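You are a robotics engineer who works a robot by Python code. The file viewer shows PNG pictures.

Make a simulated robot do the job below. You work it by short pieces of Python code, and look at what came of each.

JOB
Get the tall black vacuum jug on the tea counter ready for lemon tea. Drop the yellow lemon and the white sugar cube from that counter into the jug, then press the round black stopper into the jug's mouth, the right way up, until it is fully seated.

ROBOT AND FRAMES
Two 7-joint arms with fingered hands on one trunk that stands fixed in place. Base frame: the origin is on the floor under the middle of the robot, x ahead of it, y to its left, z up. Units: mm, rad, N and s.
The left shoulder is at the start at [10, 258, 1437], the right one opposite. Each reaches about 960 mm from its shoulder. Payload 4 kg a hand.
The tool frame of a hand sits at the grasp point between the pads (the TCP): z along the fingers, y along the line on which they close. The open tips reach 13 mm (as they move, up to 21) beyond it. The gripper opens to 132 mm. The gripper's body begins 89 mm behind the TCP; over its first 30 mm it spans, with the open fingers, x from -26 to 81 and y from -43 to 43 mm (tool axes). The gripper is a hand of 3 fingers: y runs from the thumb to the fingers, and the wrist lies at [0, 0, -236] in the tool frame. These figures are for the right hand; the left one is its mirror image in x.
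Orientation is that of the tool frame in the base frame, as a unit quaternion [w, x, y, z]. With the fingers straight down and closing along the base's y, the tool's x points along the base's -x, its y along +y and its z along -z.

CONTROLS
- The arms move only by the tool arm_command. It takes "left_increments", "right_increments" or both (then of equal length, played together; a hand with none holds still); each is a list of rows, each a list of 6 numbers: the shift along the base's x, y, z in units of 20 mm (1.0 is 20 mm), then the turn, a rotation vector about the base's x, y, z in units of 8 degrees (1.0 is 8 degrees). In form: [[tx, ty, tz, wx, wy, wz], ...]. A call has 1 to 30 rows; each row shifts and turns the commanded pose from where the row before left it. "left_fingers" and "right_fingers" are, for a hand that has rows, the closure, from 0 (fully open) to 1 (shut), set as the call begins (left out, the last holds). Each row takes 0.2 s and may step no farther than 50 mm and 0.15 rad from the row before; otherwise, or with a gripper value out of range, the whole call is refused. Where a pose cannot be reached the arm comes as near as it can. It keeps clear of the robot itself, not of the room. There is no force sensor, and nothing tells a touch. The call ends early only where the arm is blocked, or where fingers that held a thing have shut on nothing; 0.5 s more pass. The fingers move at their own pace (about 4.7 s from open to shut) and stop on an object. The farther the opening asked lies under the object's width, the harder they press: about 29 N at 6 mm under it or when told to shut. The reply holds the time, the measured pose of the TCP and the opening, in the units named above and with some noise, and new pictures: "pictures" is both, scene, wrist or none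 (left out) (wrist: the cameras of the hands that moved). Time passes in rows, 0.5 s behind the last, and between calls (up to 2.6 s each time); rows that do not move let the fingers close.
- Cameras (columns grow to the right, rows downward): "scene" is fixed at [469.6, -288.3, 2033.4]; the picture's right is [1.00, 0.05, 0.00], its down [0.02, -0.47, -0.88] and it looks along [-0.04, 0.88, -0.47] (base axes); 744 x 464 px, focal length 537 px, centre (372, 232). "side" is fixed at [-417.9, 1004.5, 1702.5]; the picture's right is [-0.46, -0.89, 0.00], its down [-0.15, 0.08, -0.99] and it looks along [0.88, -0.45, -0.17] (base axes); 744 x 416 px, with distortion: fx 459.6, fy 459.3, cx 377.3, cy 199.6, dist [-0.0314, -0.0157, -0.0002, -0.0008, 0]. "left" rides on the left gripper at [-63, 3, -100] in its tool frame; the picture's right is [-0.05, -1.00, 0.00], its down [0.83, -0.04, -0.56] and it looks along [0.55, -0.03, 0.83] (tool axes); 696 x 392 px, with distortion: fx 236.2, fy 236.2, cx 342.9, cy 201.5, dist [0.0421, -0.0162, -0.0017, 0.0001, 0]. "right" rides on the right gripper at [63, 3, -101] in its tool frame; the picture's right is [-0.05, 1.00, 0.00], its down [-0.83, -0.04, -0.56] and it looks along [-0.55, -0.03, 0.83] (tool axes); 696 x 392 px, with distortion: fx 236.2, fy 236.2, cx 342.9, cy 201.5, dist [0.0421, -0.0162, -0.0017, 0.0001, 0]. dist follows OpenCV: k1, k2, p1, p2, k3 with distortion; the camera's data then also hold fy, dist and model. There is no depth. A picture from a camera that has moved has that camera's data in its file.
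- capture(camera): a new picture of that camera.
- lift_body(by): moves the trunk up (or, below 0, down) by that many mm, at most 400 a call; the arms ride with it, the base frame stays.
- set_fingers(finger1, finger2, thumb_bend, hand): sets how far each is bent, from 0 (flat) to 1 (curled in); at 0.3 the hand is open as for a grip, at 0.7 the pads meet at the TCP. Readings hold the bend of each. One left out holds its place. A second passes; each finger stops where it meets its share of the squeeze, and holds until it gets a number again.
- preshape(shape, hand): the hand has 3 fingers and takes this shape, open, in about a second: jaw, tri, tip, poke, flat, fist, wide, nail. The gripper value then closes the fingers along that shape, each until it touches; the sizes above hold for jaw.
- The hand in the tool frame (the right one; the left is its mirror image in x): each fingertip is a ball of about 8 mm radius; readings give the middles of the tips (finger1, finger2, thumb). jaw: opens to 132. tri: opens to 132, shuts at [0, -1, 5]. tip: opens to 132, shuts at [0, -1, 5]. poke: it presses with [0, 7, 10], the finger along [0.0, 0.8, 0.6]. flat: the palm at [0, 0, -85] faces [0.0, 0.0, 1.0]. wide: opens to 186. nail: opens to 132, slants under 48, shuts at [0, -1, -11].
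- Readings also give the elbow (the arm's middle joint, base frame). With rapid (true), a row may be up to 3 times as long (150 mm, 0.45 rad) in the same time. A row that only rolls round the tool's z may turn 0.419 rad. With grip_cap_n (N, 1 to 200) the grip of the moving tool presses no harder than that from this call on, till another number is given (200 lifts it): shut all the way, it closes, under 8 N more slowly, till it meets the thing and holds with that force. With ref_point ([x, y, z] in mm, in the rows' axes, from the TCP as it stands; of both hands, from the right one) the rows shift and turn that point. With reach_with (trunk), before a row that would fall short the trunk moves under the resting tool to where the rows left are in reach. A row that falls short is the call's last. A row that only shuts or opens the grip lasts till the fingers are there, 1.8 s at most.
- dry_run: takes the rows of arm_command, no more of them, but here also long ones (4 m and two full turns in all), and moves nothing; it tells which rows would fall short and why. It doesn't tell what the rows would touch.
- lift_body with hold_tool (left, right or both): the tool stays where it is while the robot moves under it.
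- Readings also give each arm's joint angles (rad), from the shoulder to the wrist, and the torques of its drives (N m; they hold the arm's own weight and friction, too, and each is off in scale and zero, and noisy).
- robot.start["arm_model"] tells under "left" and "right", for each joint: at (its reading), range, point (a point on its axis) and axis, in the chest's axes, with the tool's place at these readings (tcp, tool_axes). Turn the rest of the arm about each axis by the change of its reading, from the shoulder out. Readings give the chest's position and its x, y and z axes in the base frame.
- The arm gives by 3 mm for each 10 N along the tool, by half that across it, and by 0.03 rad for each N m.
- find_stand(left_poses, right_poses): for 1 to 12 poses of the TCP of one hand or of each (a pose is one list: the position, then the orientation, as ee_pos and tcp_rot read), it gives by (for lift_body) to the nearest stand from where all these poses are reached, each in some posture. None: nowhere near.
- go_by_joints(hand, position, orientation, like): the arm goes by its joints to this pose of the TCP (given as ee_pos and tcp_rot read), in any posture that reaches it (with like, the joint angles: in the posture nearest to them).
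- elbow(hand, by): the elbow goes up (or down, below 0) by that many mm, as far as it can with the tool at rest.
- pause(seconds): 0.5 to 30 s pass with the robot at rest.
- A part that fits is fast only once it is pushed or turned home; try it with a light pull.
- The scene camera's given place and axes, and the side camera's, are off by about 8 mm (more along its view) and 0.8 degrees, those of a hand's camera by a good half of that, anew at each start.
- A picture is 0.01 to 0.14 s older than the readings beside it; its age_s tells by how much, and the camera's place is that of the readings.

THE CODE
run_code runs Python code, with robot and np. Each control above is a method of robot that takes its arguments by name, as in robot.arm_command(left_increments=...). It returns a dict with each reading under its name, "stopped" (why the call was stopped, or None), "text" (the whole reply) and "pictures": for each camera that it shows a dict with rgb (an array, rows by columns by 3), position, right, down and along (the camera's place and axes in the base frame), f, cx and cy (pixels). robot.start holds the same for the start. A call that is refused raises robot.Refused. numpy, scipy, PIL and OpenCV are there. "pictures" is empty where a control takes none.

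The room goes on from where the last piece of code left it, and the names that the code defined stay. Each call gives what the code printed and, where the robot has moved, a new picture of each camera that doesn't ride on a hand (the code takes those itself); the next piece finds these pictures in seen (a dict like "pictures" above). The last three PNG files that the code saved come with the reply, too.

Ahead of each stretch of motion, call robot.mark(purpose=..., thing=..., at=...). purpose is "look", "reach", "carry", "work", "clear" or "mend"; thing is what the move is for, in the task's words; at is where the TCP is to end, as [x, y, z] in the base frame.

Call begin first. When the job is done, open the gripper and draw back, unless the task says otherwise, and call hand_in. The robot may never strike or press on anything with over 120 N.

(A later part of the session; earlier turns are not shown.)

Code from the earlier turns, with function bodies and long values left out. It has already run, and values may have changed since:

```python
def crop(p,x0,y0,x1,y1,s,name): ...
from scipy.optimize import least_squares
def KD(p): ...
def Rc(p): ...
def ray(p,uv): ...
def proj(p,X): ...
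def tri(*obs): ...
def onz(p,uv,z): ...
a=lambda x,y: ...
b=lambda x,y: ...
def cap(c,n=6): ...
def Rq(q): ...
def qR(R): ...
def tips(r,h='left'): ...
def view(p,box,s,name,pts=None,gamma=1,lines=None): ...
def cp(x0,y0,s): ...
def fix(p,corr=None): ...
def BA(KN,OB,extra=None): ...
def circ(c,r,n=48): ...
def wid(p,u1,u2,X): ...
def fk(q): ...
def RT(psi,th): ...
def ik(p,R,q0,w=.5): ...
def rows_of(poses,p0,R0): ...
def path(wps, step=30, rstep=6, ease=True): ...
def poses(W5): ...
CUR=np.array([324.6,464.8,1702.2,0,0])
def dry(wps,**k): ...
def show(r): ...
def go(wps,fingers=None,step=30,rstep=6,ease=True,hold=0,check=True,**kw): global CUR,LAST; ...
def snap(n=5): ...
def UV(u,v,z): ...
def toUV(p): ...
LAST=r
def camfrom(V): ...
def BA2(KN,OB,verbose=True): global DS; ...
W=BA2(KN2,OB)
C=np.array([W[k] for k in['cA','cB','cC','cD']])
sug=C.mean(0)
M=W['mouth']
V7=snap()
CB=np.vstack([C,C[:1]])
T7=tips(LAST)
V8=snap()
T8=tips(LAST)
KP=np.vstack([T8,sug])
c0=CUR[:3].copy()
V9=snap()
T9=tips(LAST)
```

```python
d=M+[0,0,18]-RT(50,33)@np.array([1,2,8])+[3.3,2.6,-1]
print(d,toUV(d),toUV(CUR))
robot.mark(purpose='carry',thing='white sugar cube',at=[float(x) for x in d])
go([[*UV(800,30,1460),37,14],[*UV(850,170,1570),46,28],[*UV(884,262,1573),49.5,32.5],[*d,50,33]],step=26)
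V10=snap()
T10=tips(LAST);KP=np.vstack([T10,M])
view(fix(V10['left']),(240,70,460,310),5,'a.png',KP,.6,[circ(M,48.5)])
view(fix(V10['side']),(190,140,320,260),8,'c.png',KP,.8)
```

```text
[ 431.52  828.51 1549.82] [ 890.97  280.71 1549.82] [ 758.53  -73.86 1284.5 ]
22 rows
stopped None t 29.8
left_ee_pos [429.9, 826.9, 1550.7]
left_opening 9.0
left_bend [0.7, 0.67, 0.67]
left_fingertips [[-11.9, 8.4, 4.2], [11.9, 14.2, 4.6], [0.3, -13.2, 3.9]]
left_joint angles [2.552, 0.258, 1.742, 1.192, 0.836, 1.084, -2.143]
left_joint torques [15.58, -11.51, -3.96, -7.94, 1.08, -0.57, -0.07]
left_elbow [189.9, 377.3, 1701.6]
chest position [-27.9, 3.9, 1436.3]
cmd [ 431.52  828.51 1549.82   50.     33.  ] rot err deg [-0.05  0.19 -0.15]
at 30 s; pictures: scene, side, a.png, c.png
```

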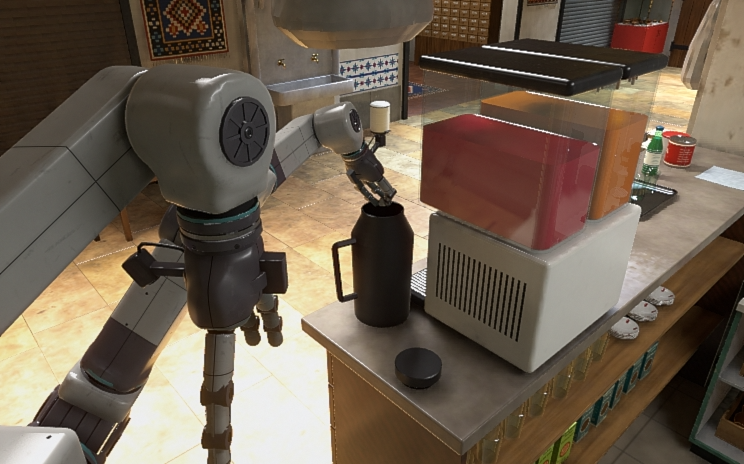

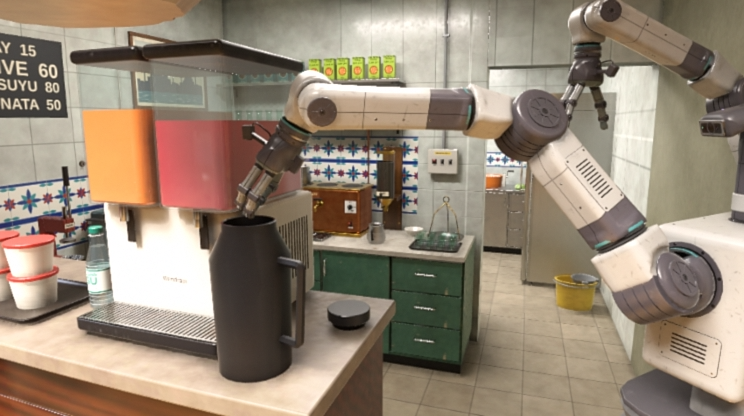

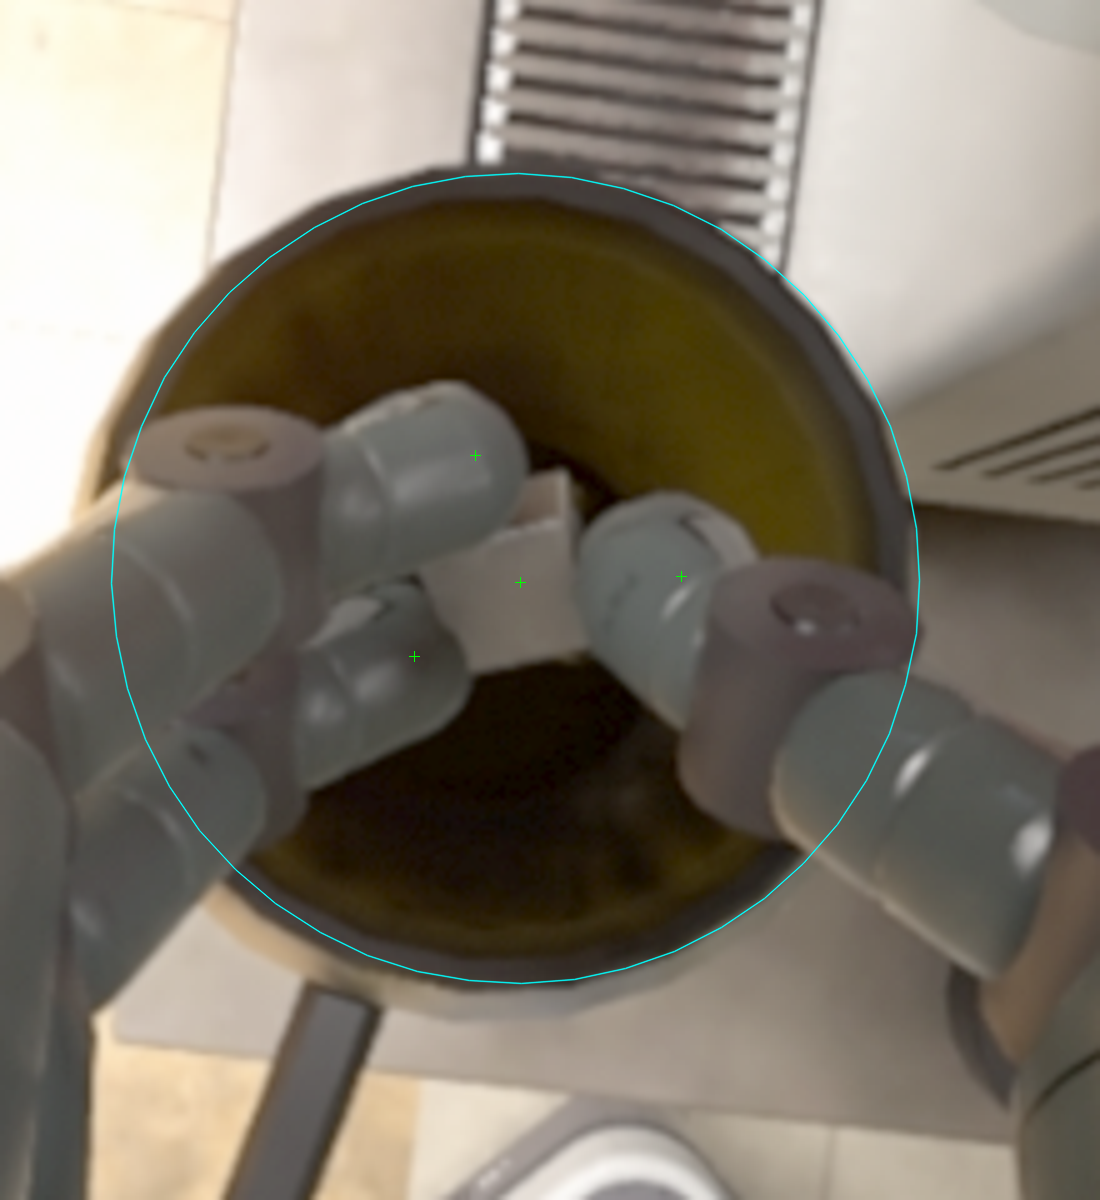

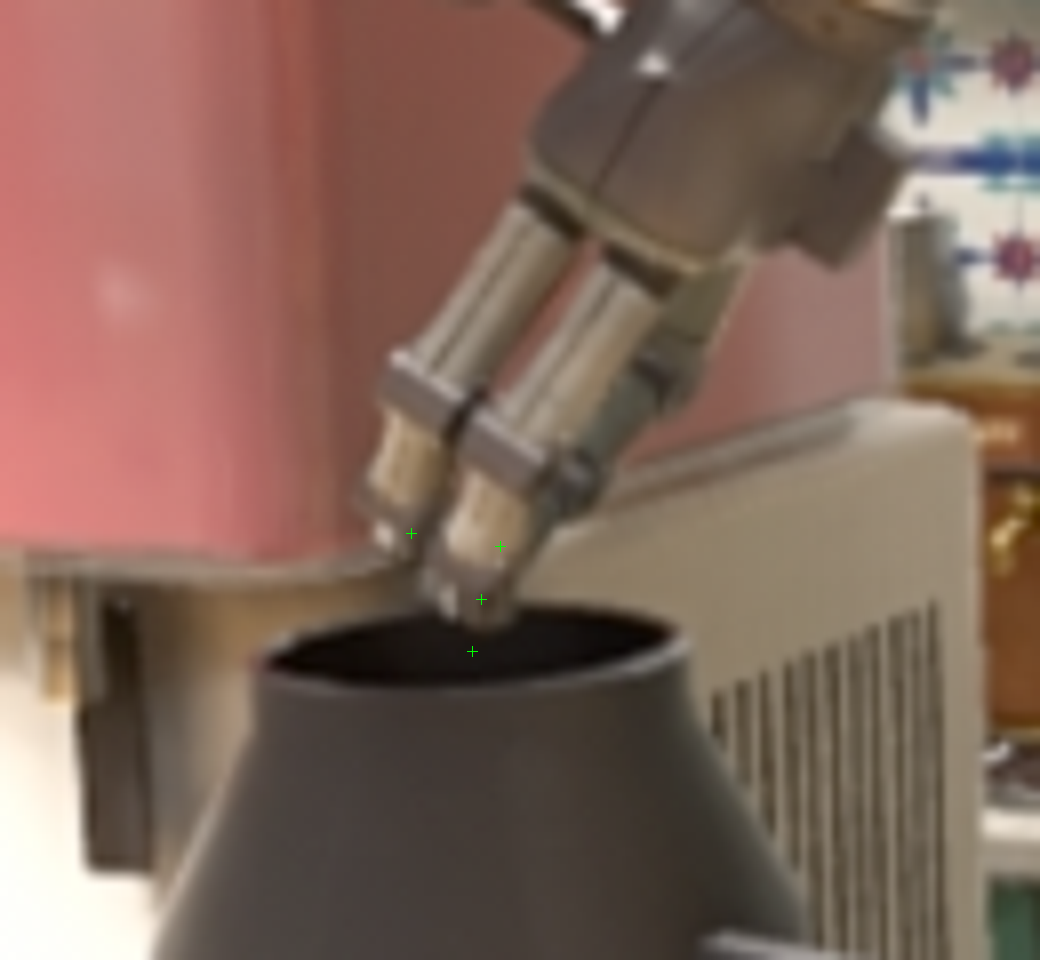

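```python
robot.mark(purpose='clear',thing='white sugar cube',at=[float(x) for x in LAST['left_ee_pos']])
go([],fingers=.7,hold=1)
V11=snap(10)
T11=tips(LAST);KP=np.vstack([T11,M])
view(fix(V11['left']),(240,70,460,310),5,'a.png',None,.4)
Sf,Df=fix(V11['scene']),fix(V11['side'])
st=W['stop']
Ls=[circ(st,49),circ(st-[0,0,22],49),circ([st[0],st[1],1242],43)]
view(Df,(315,285,385,340),16,'b.png',None,.6,Ls)
view(Sf,(385,338,455,398),16,'c.png',None,.55,Ls)
```

```text
1 rows
stopped None t 31.3
left_ee_pos [428.3, 824.9, 1550.0]
left_opening 38.9
left_bend [0.58, 0.58, 0.58]
left_fingertips [[-11.7, 26.3, 4.8], [12.3, 28.0, 5.8], [0.1, -28.2, 4.1]]
left_joint angles [2.553, 0.258, 1.742, 1.192, 0.836, 1.084, -2.145]
left_joint torques [14.79, -10.95, -3.8, -8.19, 1.13, -0.49, -0.04]
left_elbow [192.3, 376.7, 1701.2]
chest position [-28.1, 3.7, 1436.3]
cmd [ 431.52  828.51 1549.82   50.     33.  ] rot err deg [ 0.11  0.1  -0.09]
at 31 s; pictures: scene, side, a.png, b.png, c.png
```

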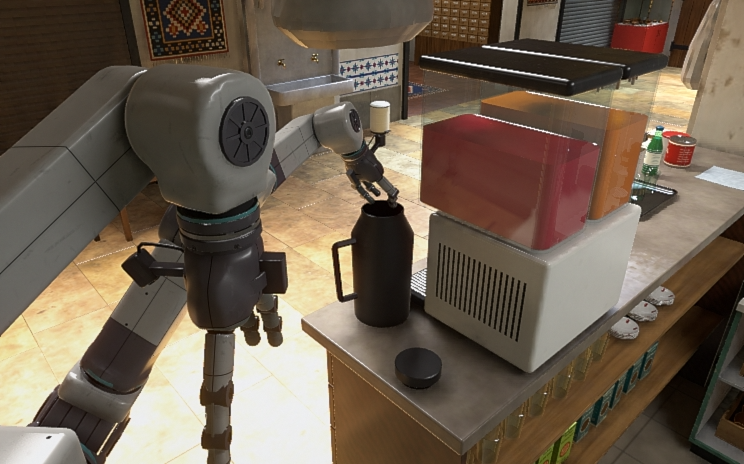

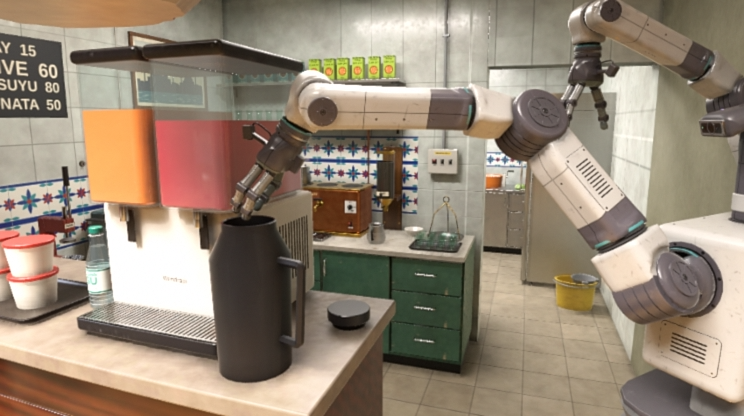

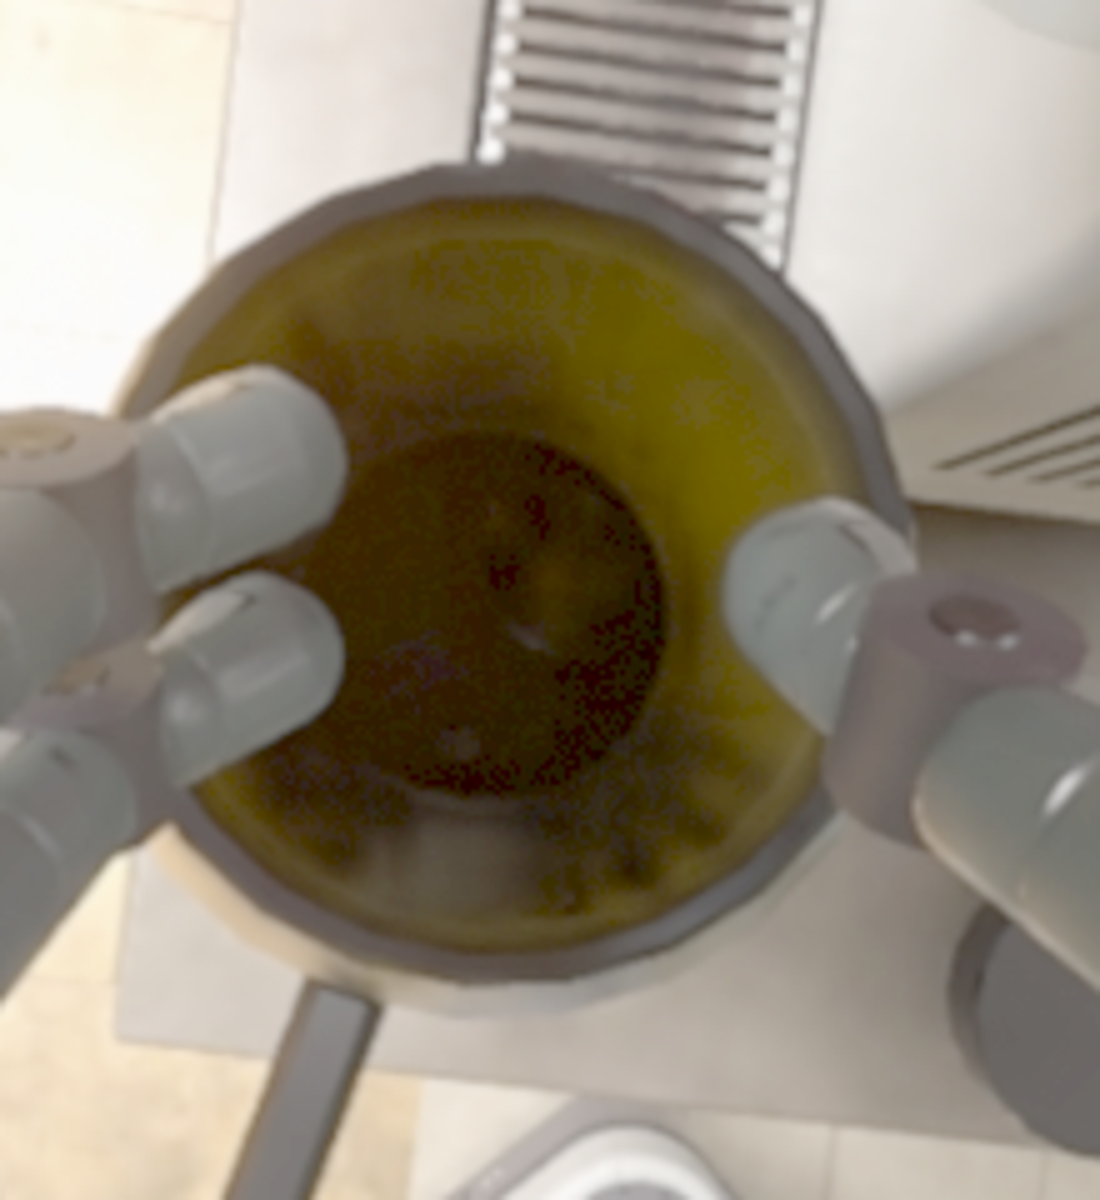

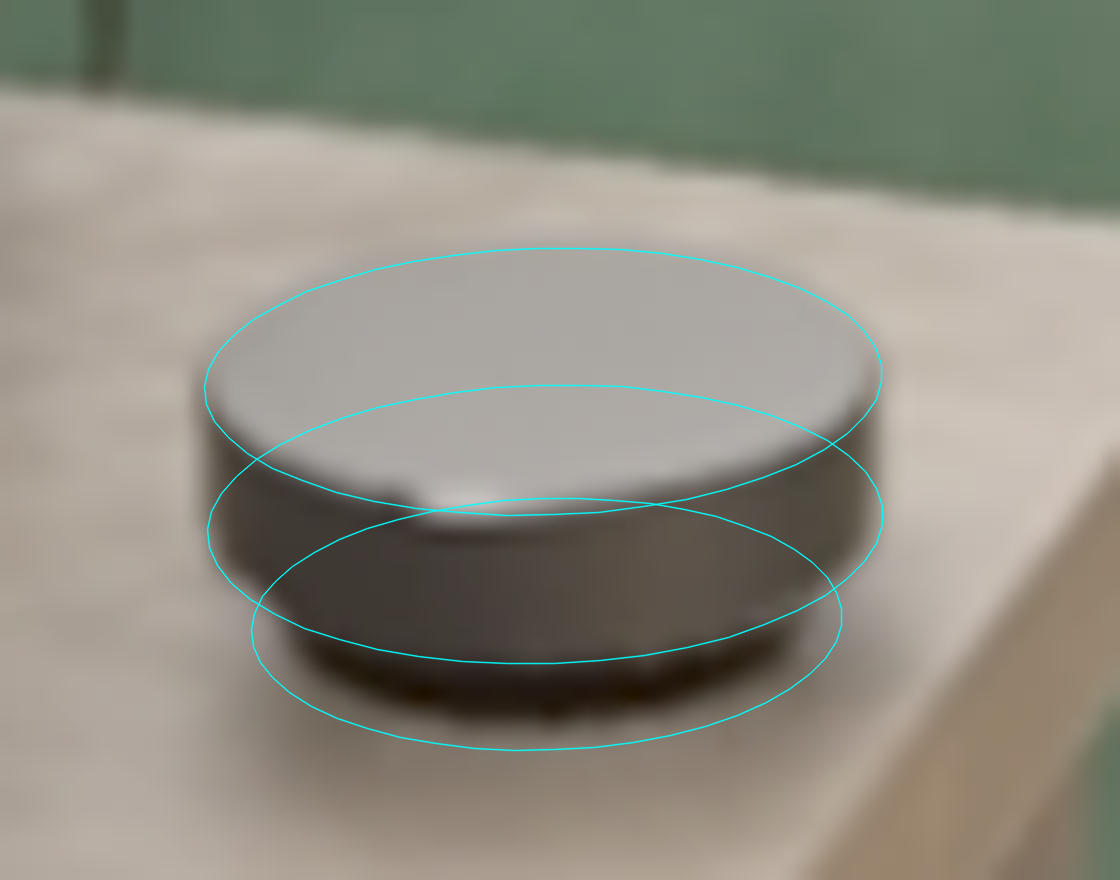

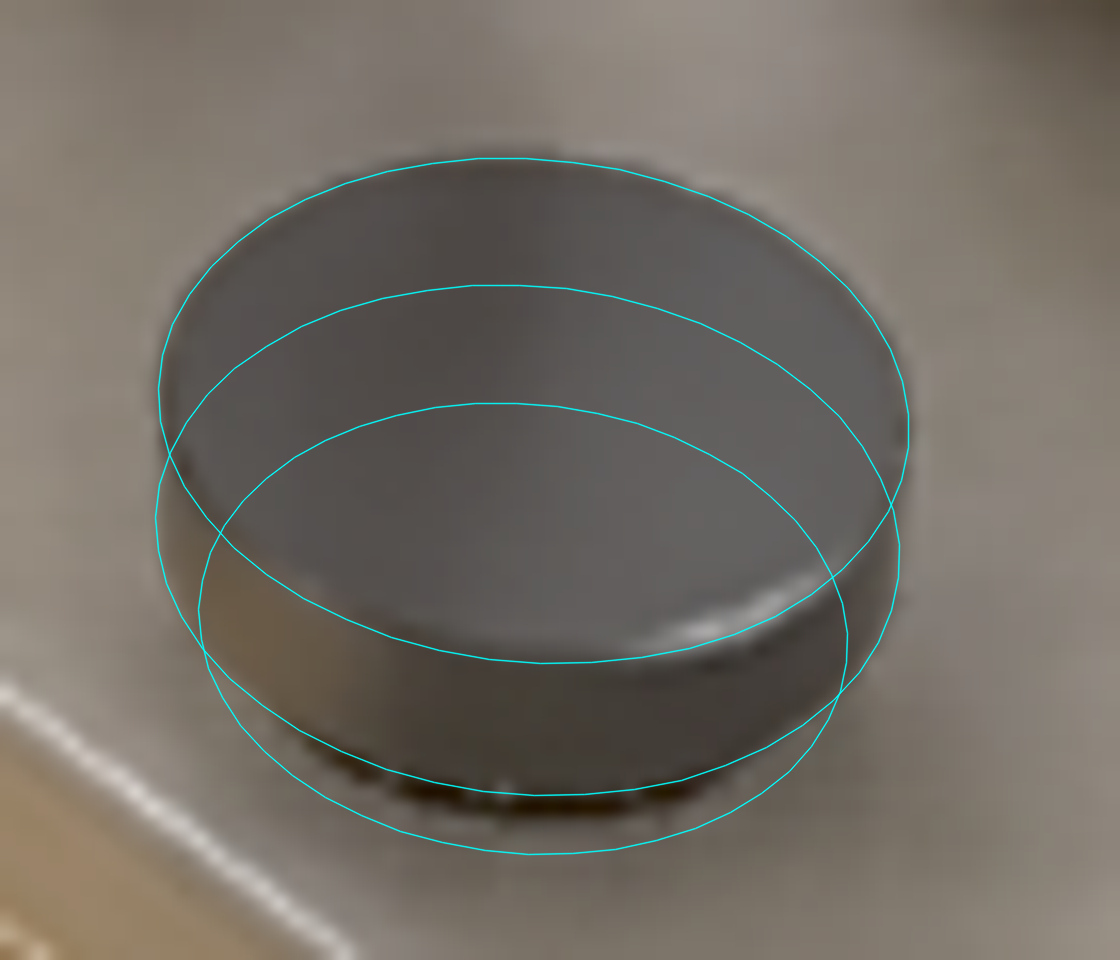

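```python
OFF=np.array([3.2,2.6,-1.2])
gs=st+[0,0,-10.3]-RT(48,30)@np.array([0,-.7,4.6])
print(gs,toUV(gs))
robot.mark(purpose='reach',thing='round black stopper',at=[float(x) for x in gs])
go([[*UV(872,255,1570),50,32.5],[*UV(815,120,1515),49,31],[*UV(788,62,1385),48,30],[*(gs+OFF+[0,0,45]),48,30]],fingers=0.,step=28,grip_cap_n=25)
V12=snap()
T12=tips(LAST);KP=np.vstack([T12,st])
view(fix(V12['left']),(150,60,550,320),3,'a.png',KP,.7,[circ(st,49)])
view(fix(V12['side']),(290,230,410,340),9,'c.png',KP,.8)
```

```text
[ 512.13  593.41 1273.38] [ 781.74   57.47 1273.38]
17 rows
stopped None t 35.7
left_ee_pos [512.9, 594.8, 1318.3]
left_opening 132.2
left_bend [0.3, 0.3, 0.29]
left_fingertips [[-12.2, 73.9, 5.9], [11.7, 73.5, 6.0], [0.2, -75.6, 5.1]]
left_joint angles [2.47, -0.194, 2.238, 1.972, 1.145, 0.531, -2.225]
left_joint torques [18.08, -3.0, -5.42, -7.05, 0.79, -0.37, -0.04]
left_elbow [236.4, 217.4, 1690.6]
chest position [-26.5, 2.2, 1435.5]
cmd [ 515.33  596.01 1317.18   48.     30.  ] rot err deg [-0.17 -0.04  0.1 ]
at 36 s; pictures: scene, side, a.png, c.png
```

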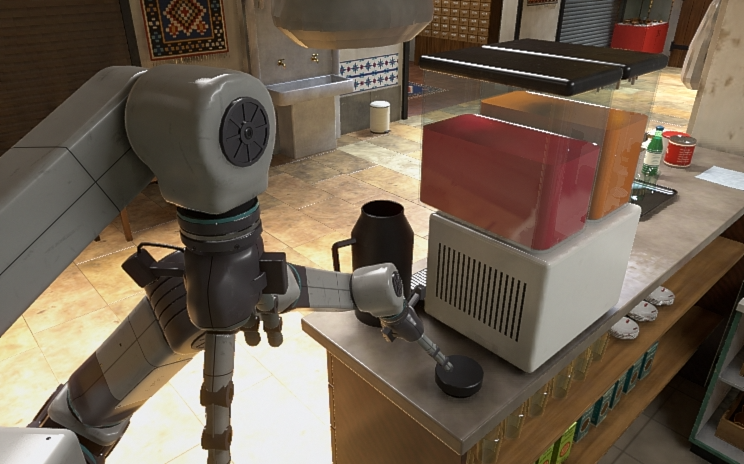

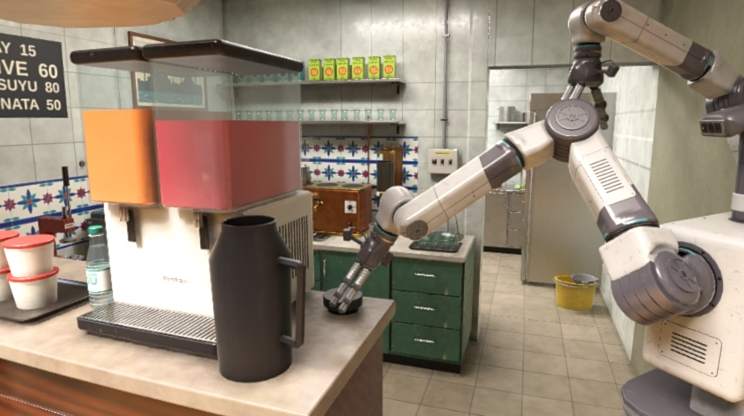

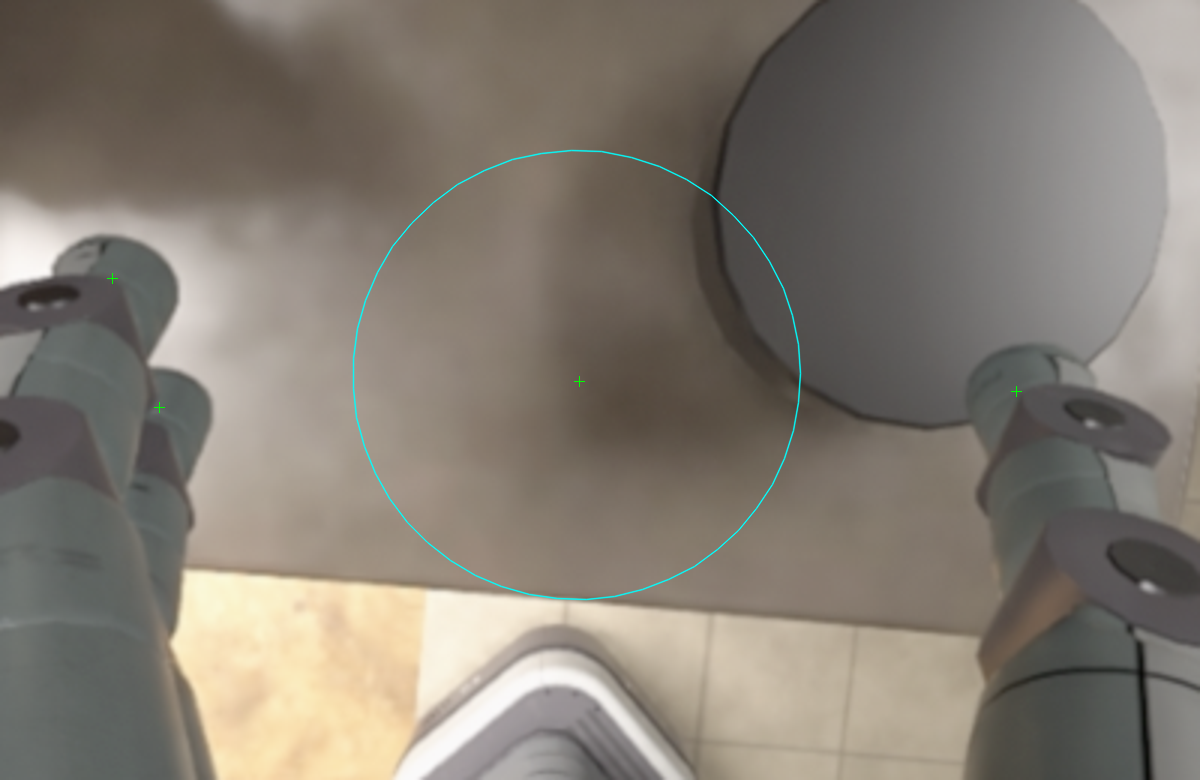

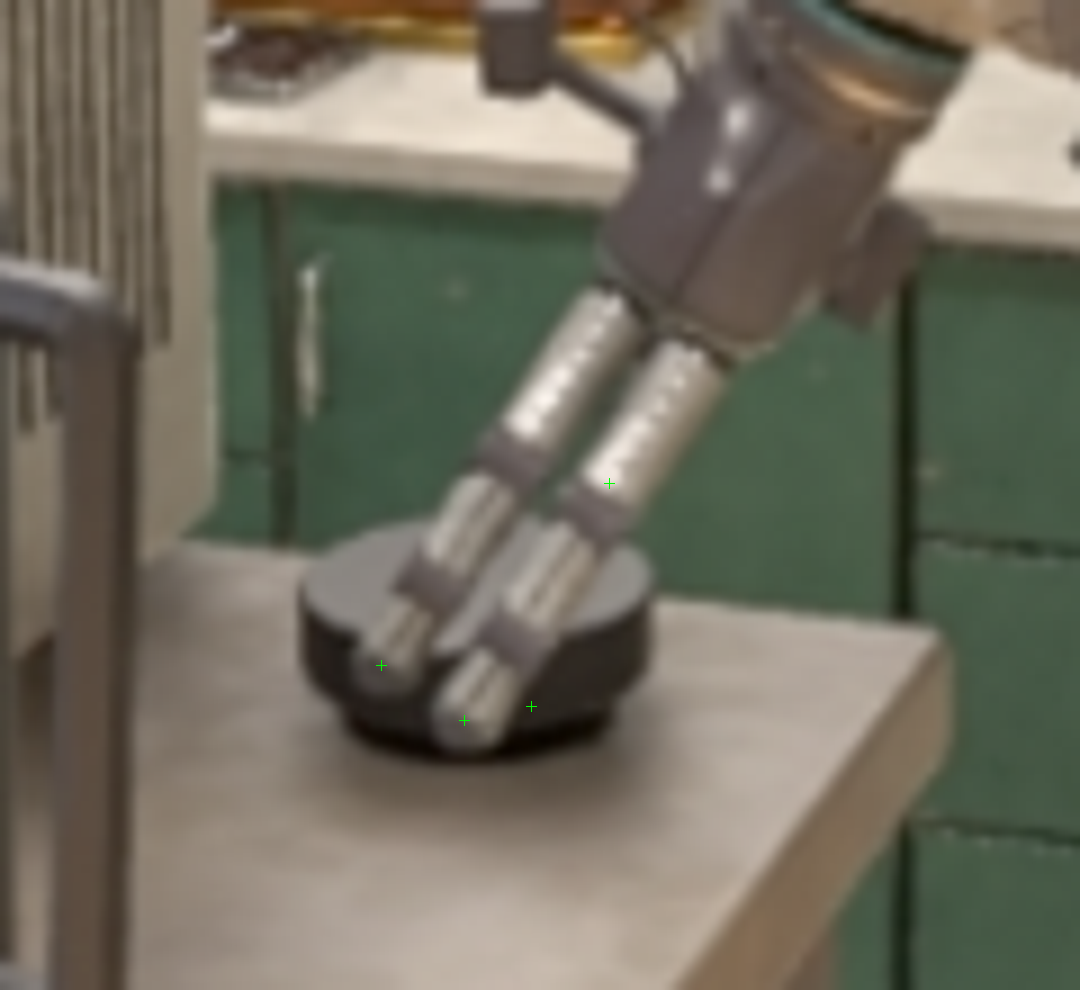

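```python
V12b=snap()
Lf=fix(V12b['left']);Sf=fix(V12b['scene']);Df=fix(V12b['side'])
k3=cp(150,60,3)
X=np.array([onz(Lf,k3(*u),1279.5)[:2] for u in [(825,0),(762,62),(727,130),(718,200),(727,275),(760,345),(810,392),(865,417),(930,427),(1110,345),(1150,275),(1168,200),(1160,125),(1130,55),(1080,0)]])
o=least_squares(lambda c:np.linalg.norm(X-c[:2],axis=1)-c[2],[600,570,49]);print(o.x,np.std(o.fun))
st2=np.r_[o.x[:2],1279.7];print(st2,toUV(st2))
Ls=[circ(st2,49),circ(st2-[0,0,22],49),circ(M,49)]
view(Lf,(0,0,696,392),2,'a.png',None,.7,Ls[:1])
view(Sf,(320,180,520,420),5,'b.png',[W['handletop'],W['handlebot']],.6,Ls)
view(Df,(190,195,420,400),5,'c.png',[W['handletop'],W['handlebot']],.7,Ls)
print(np.abs(V12b['left']['rgb'].astype(int)-V12['left']['rgb']).mean())
```

```text
[599.63 574.42  49.2 ] 0.24594609901011993
[ 599.63  574.42 1279.7 ] [ 830.19  -17.83 1279.7 ]
2.7861590038314175
at 36 s; pictures: a.png, b.png, c.png
```

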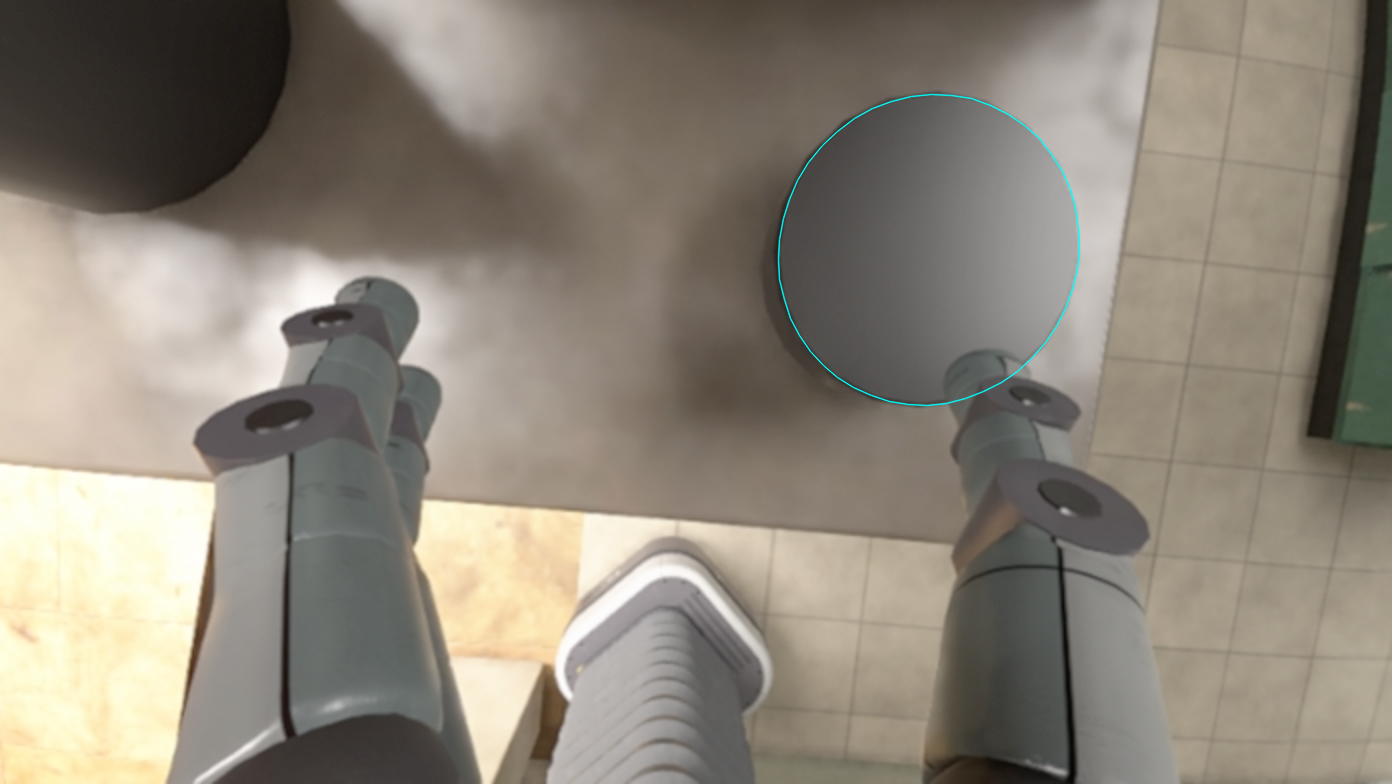

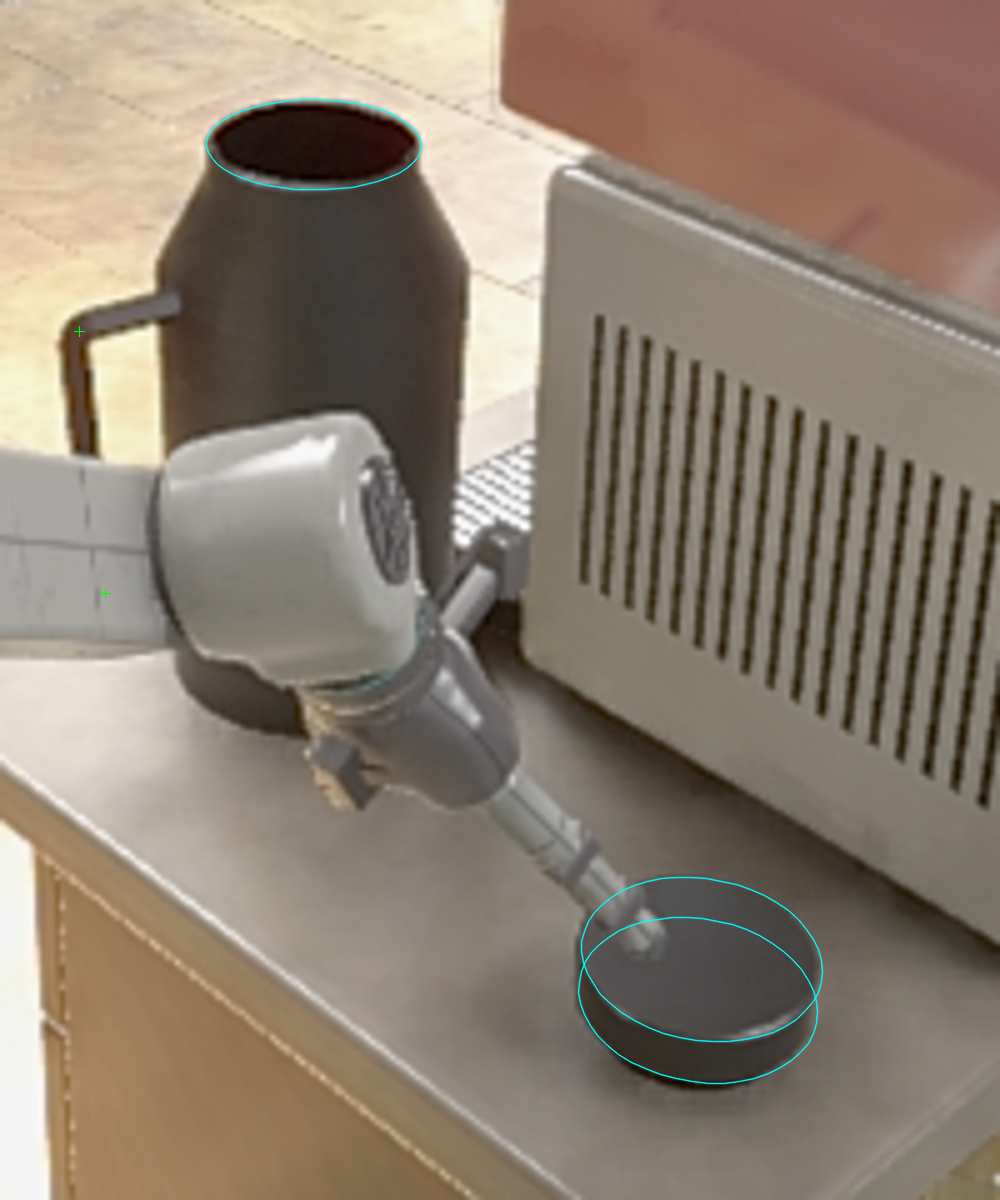

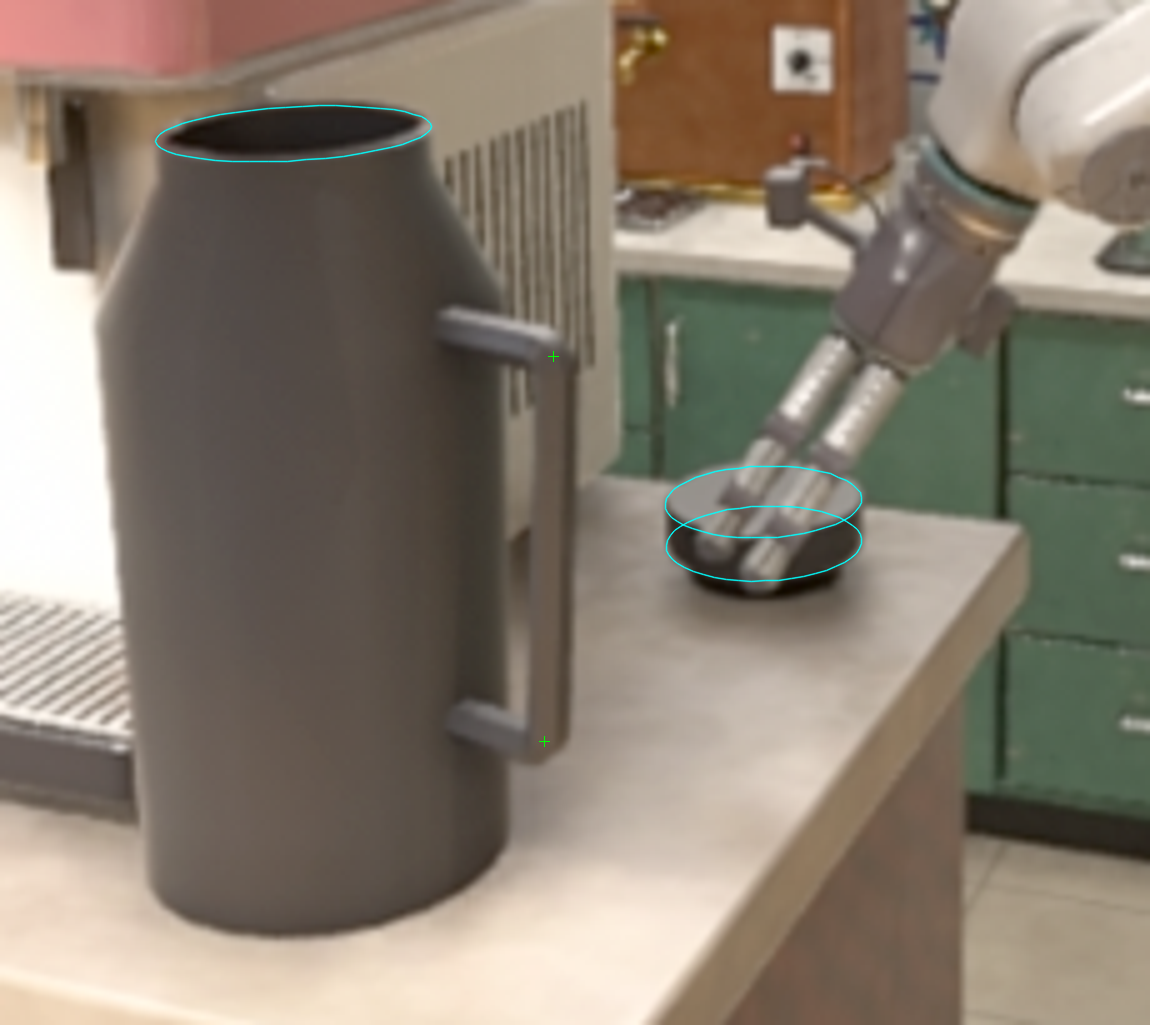

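```python
st=st2+[-.3,0,0]
OFF=np.array([2.8,2.0,-1.2])
gs=st+[0,0,-10.3]-RT(45,30)@np.array([0,-.7,4.8])
robot.mark(purpose='reach',thing='round black stopper',at=[float(x) for x in gs])
go([[*(gs+OFF+[-10,2,41]),45.3,30],[*(gs+OFF+[0,0,32]),45,30]],step=22)
V13=snap()
T13=tips(LAST);KP=np.vstack([T13,st])
view(fix(V13['left']),(150,60,550,320),3,'a.png',KP,.7,[circ(st,49)])
view(fix(V13['side']),(290,230,410,340),9,'c.png',KP,.8)
print(gs)
```

```text
6 rows
stopped None t 37.4
left_ee_pos [598.3, 573.3, 1304.7]
left_opening 132.2
left_bend [0.3, 0.3, 0.29]
left_fingertips [[-12.2, 73.9, 5.9], [11.7, 73.5, 6.0], [0.2, -75.6, 5.1]]
left_joint angles [2.302, -0.195, 2.238, 1.726, 1.108, 0.609, -2.056]
left_joint torques [21.55, -2.31, -6.29, -6.8, 1.01, -0.53, -0.07]
left_elbow [273.5, 215.9, 1647.8]
chest position [-26.0, 2.1, 1435.5]
cmd [ 599.94  575.22 1304.36   45.     30.  ] rot err deg [-0.08  0.09  0.17]
[ 597.14  573.22 1273.56]
at 37 s; pictures: scene, side, a.png, c.png
```

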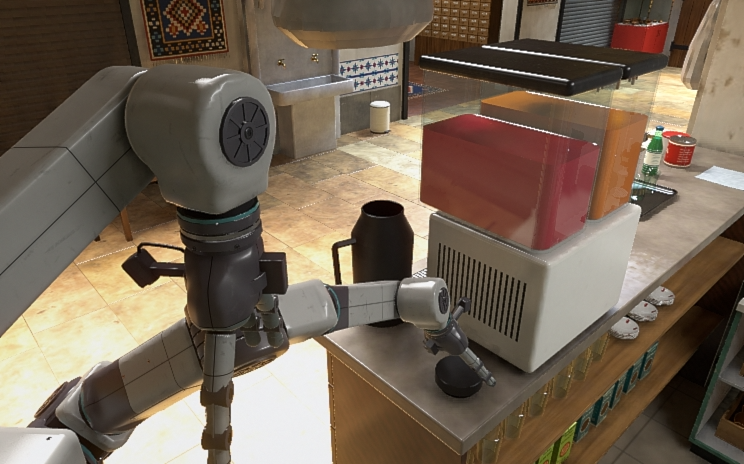

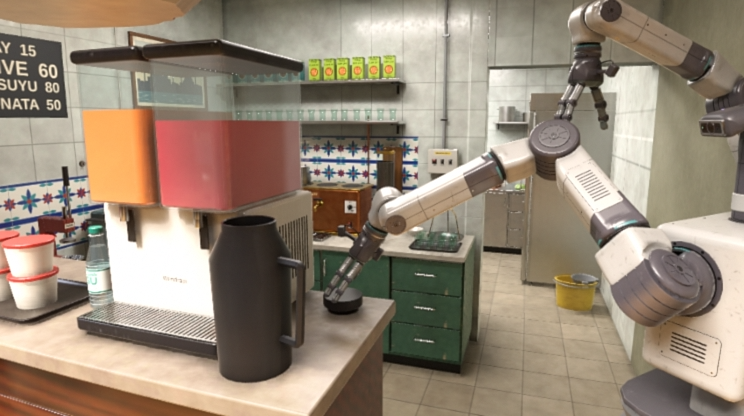

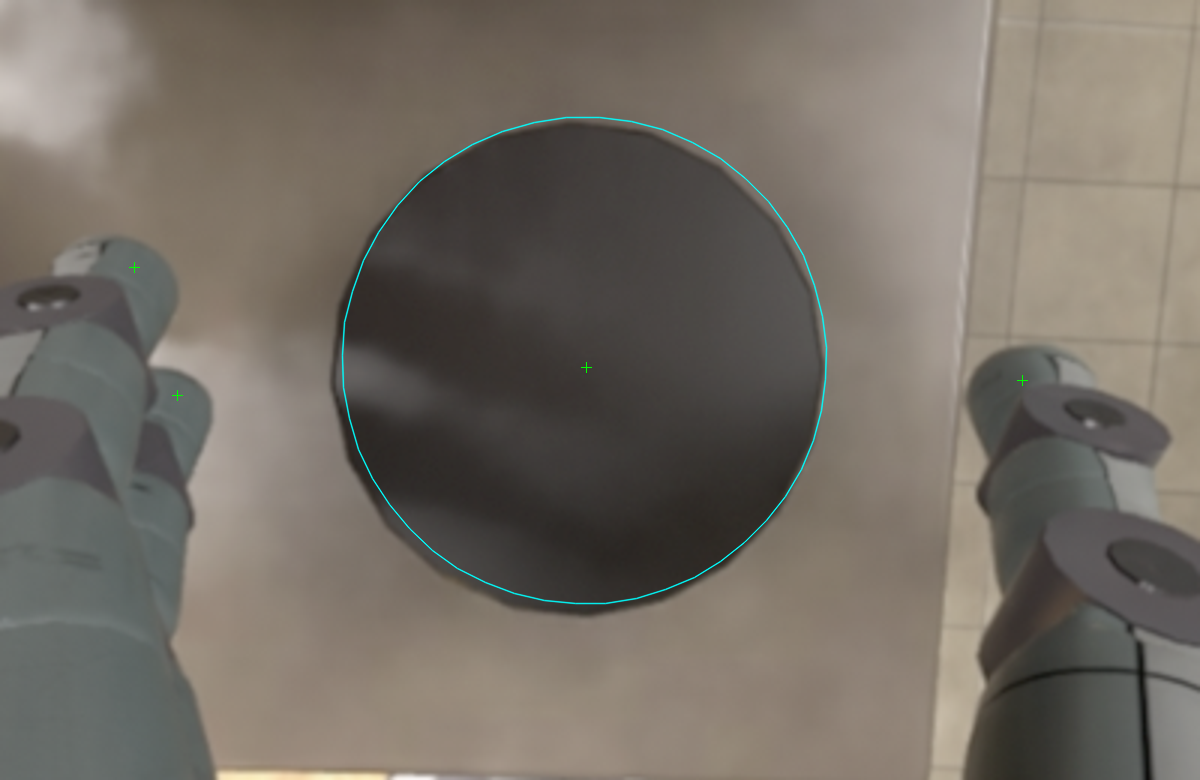

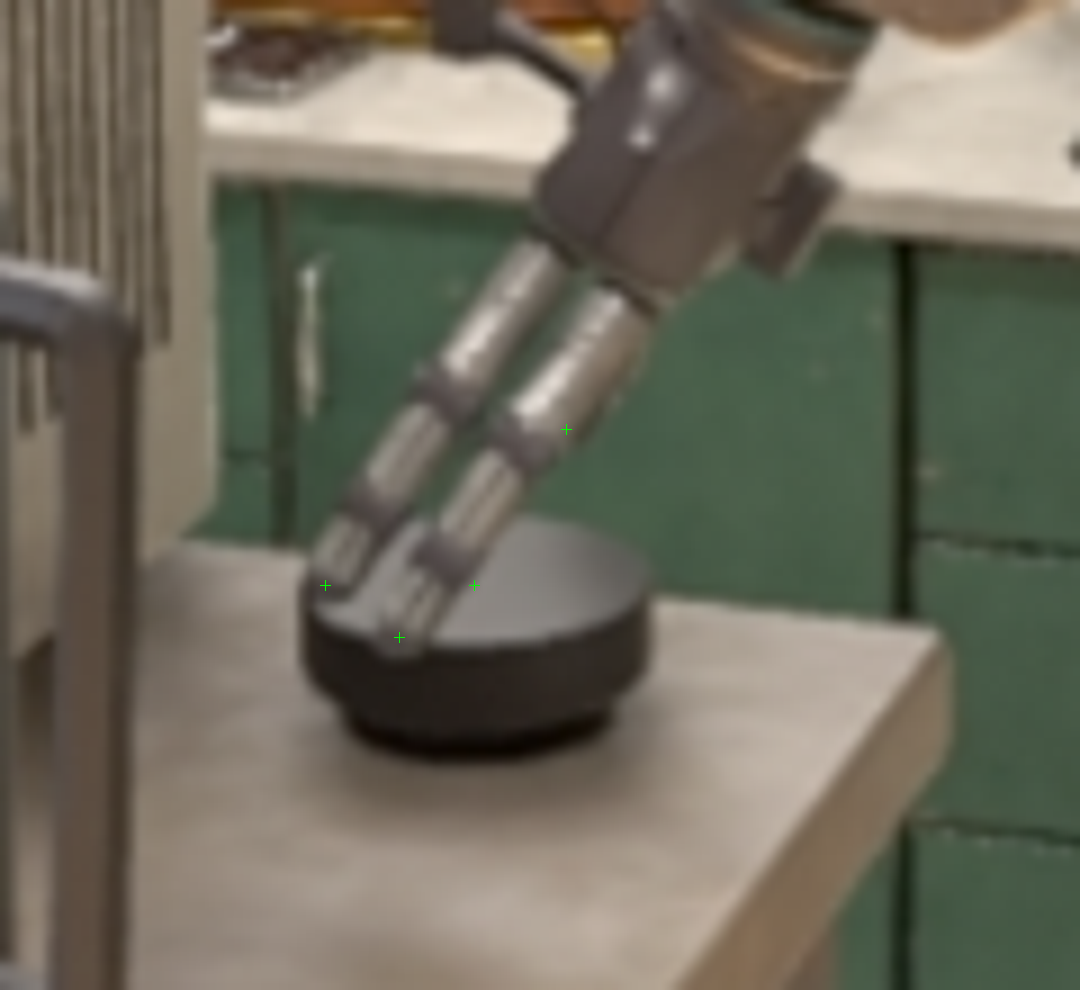

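```python
go([[*(CUR[:3]+[-.5,-.2,-32]),45,30]],step=12,fingers=.1)
go([],fingers=.42,hold=2,grip_cap_n=22)
V14=snap()
T14=tips(LAST);KP=np.vstack([T14,st]);Ls=[circ(st,49),circ(st-[0,0,22],49)]
view(fix(V14['left']),(150,60,550,320),3,'a.png',KP,.7,Ls[:1])
view(fix(V14['scene']),(415,330,505,410),12,'b.png',KP,.6,Ls)
view(fix(V14['side']),(305,260,385,330),14,'c.png',KP,.7,Ls)
print(T14)
```

```text
5 rows
stopped None t 38.8
left_ee_pos [596.6, 573.2, 1273.6]
left_opening 116.2
left_bend [0.35, 0.35, 0.35]
left_fingertips [[-11.7, 66.6, 5.6], [10.9, 66.0, 6.1], [-0.1, -67.3, 5.7]]
left_joint angles [2.285, -0.168, 2.295, 1.751, 1.155, 0.529, -2.107]
left_joint torques [22.35, -2.37, -5.98, -6.2, 0.91, -0.47, -0.07]
left_elbow [281.4, 225.5, 1644.4]
chest position [-26.1, 2.2, 1435.5]
cmd [ 599.44  575.02 1272.36   45.     30.  ] rot err deg [-0.08  0.09  0.17]
2 rows
stopped None t 40.4
left_ee_pos [596.5, 573.3, 1273.6]
left_opening 87.7
left_bend [0.44, 0.44, 0.43]
left_fingertips [[-11.6, 50.0, 5.4], [11.7, 51.5, 5.1], [0.5, -58.2, 5.5]]
left_joint angles [2.285, -0.168, 2.295, 1.749, 1.154, 0.531, -2.105]
left_joint torques [22.6, -3.16, -6.11, -6.67, 1.0, -0.51, -0.05]
left_elbow [281.4, 225.5, 1644.4]
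chest position [-26.1, 2.3, 1435.5]
cmd [ 599.44  575.02 1272.36   45.     30.  ] rot err deg [-0.08  0.09  0.17]
[[ 570.03  617.59 1274.7 ]
 [ 554.62  604.22 1263.35]
 [ 639.4   533.9  1268.58]]
at 40 s; pictures: scene, side, a.png, b.png, c.png
```

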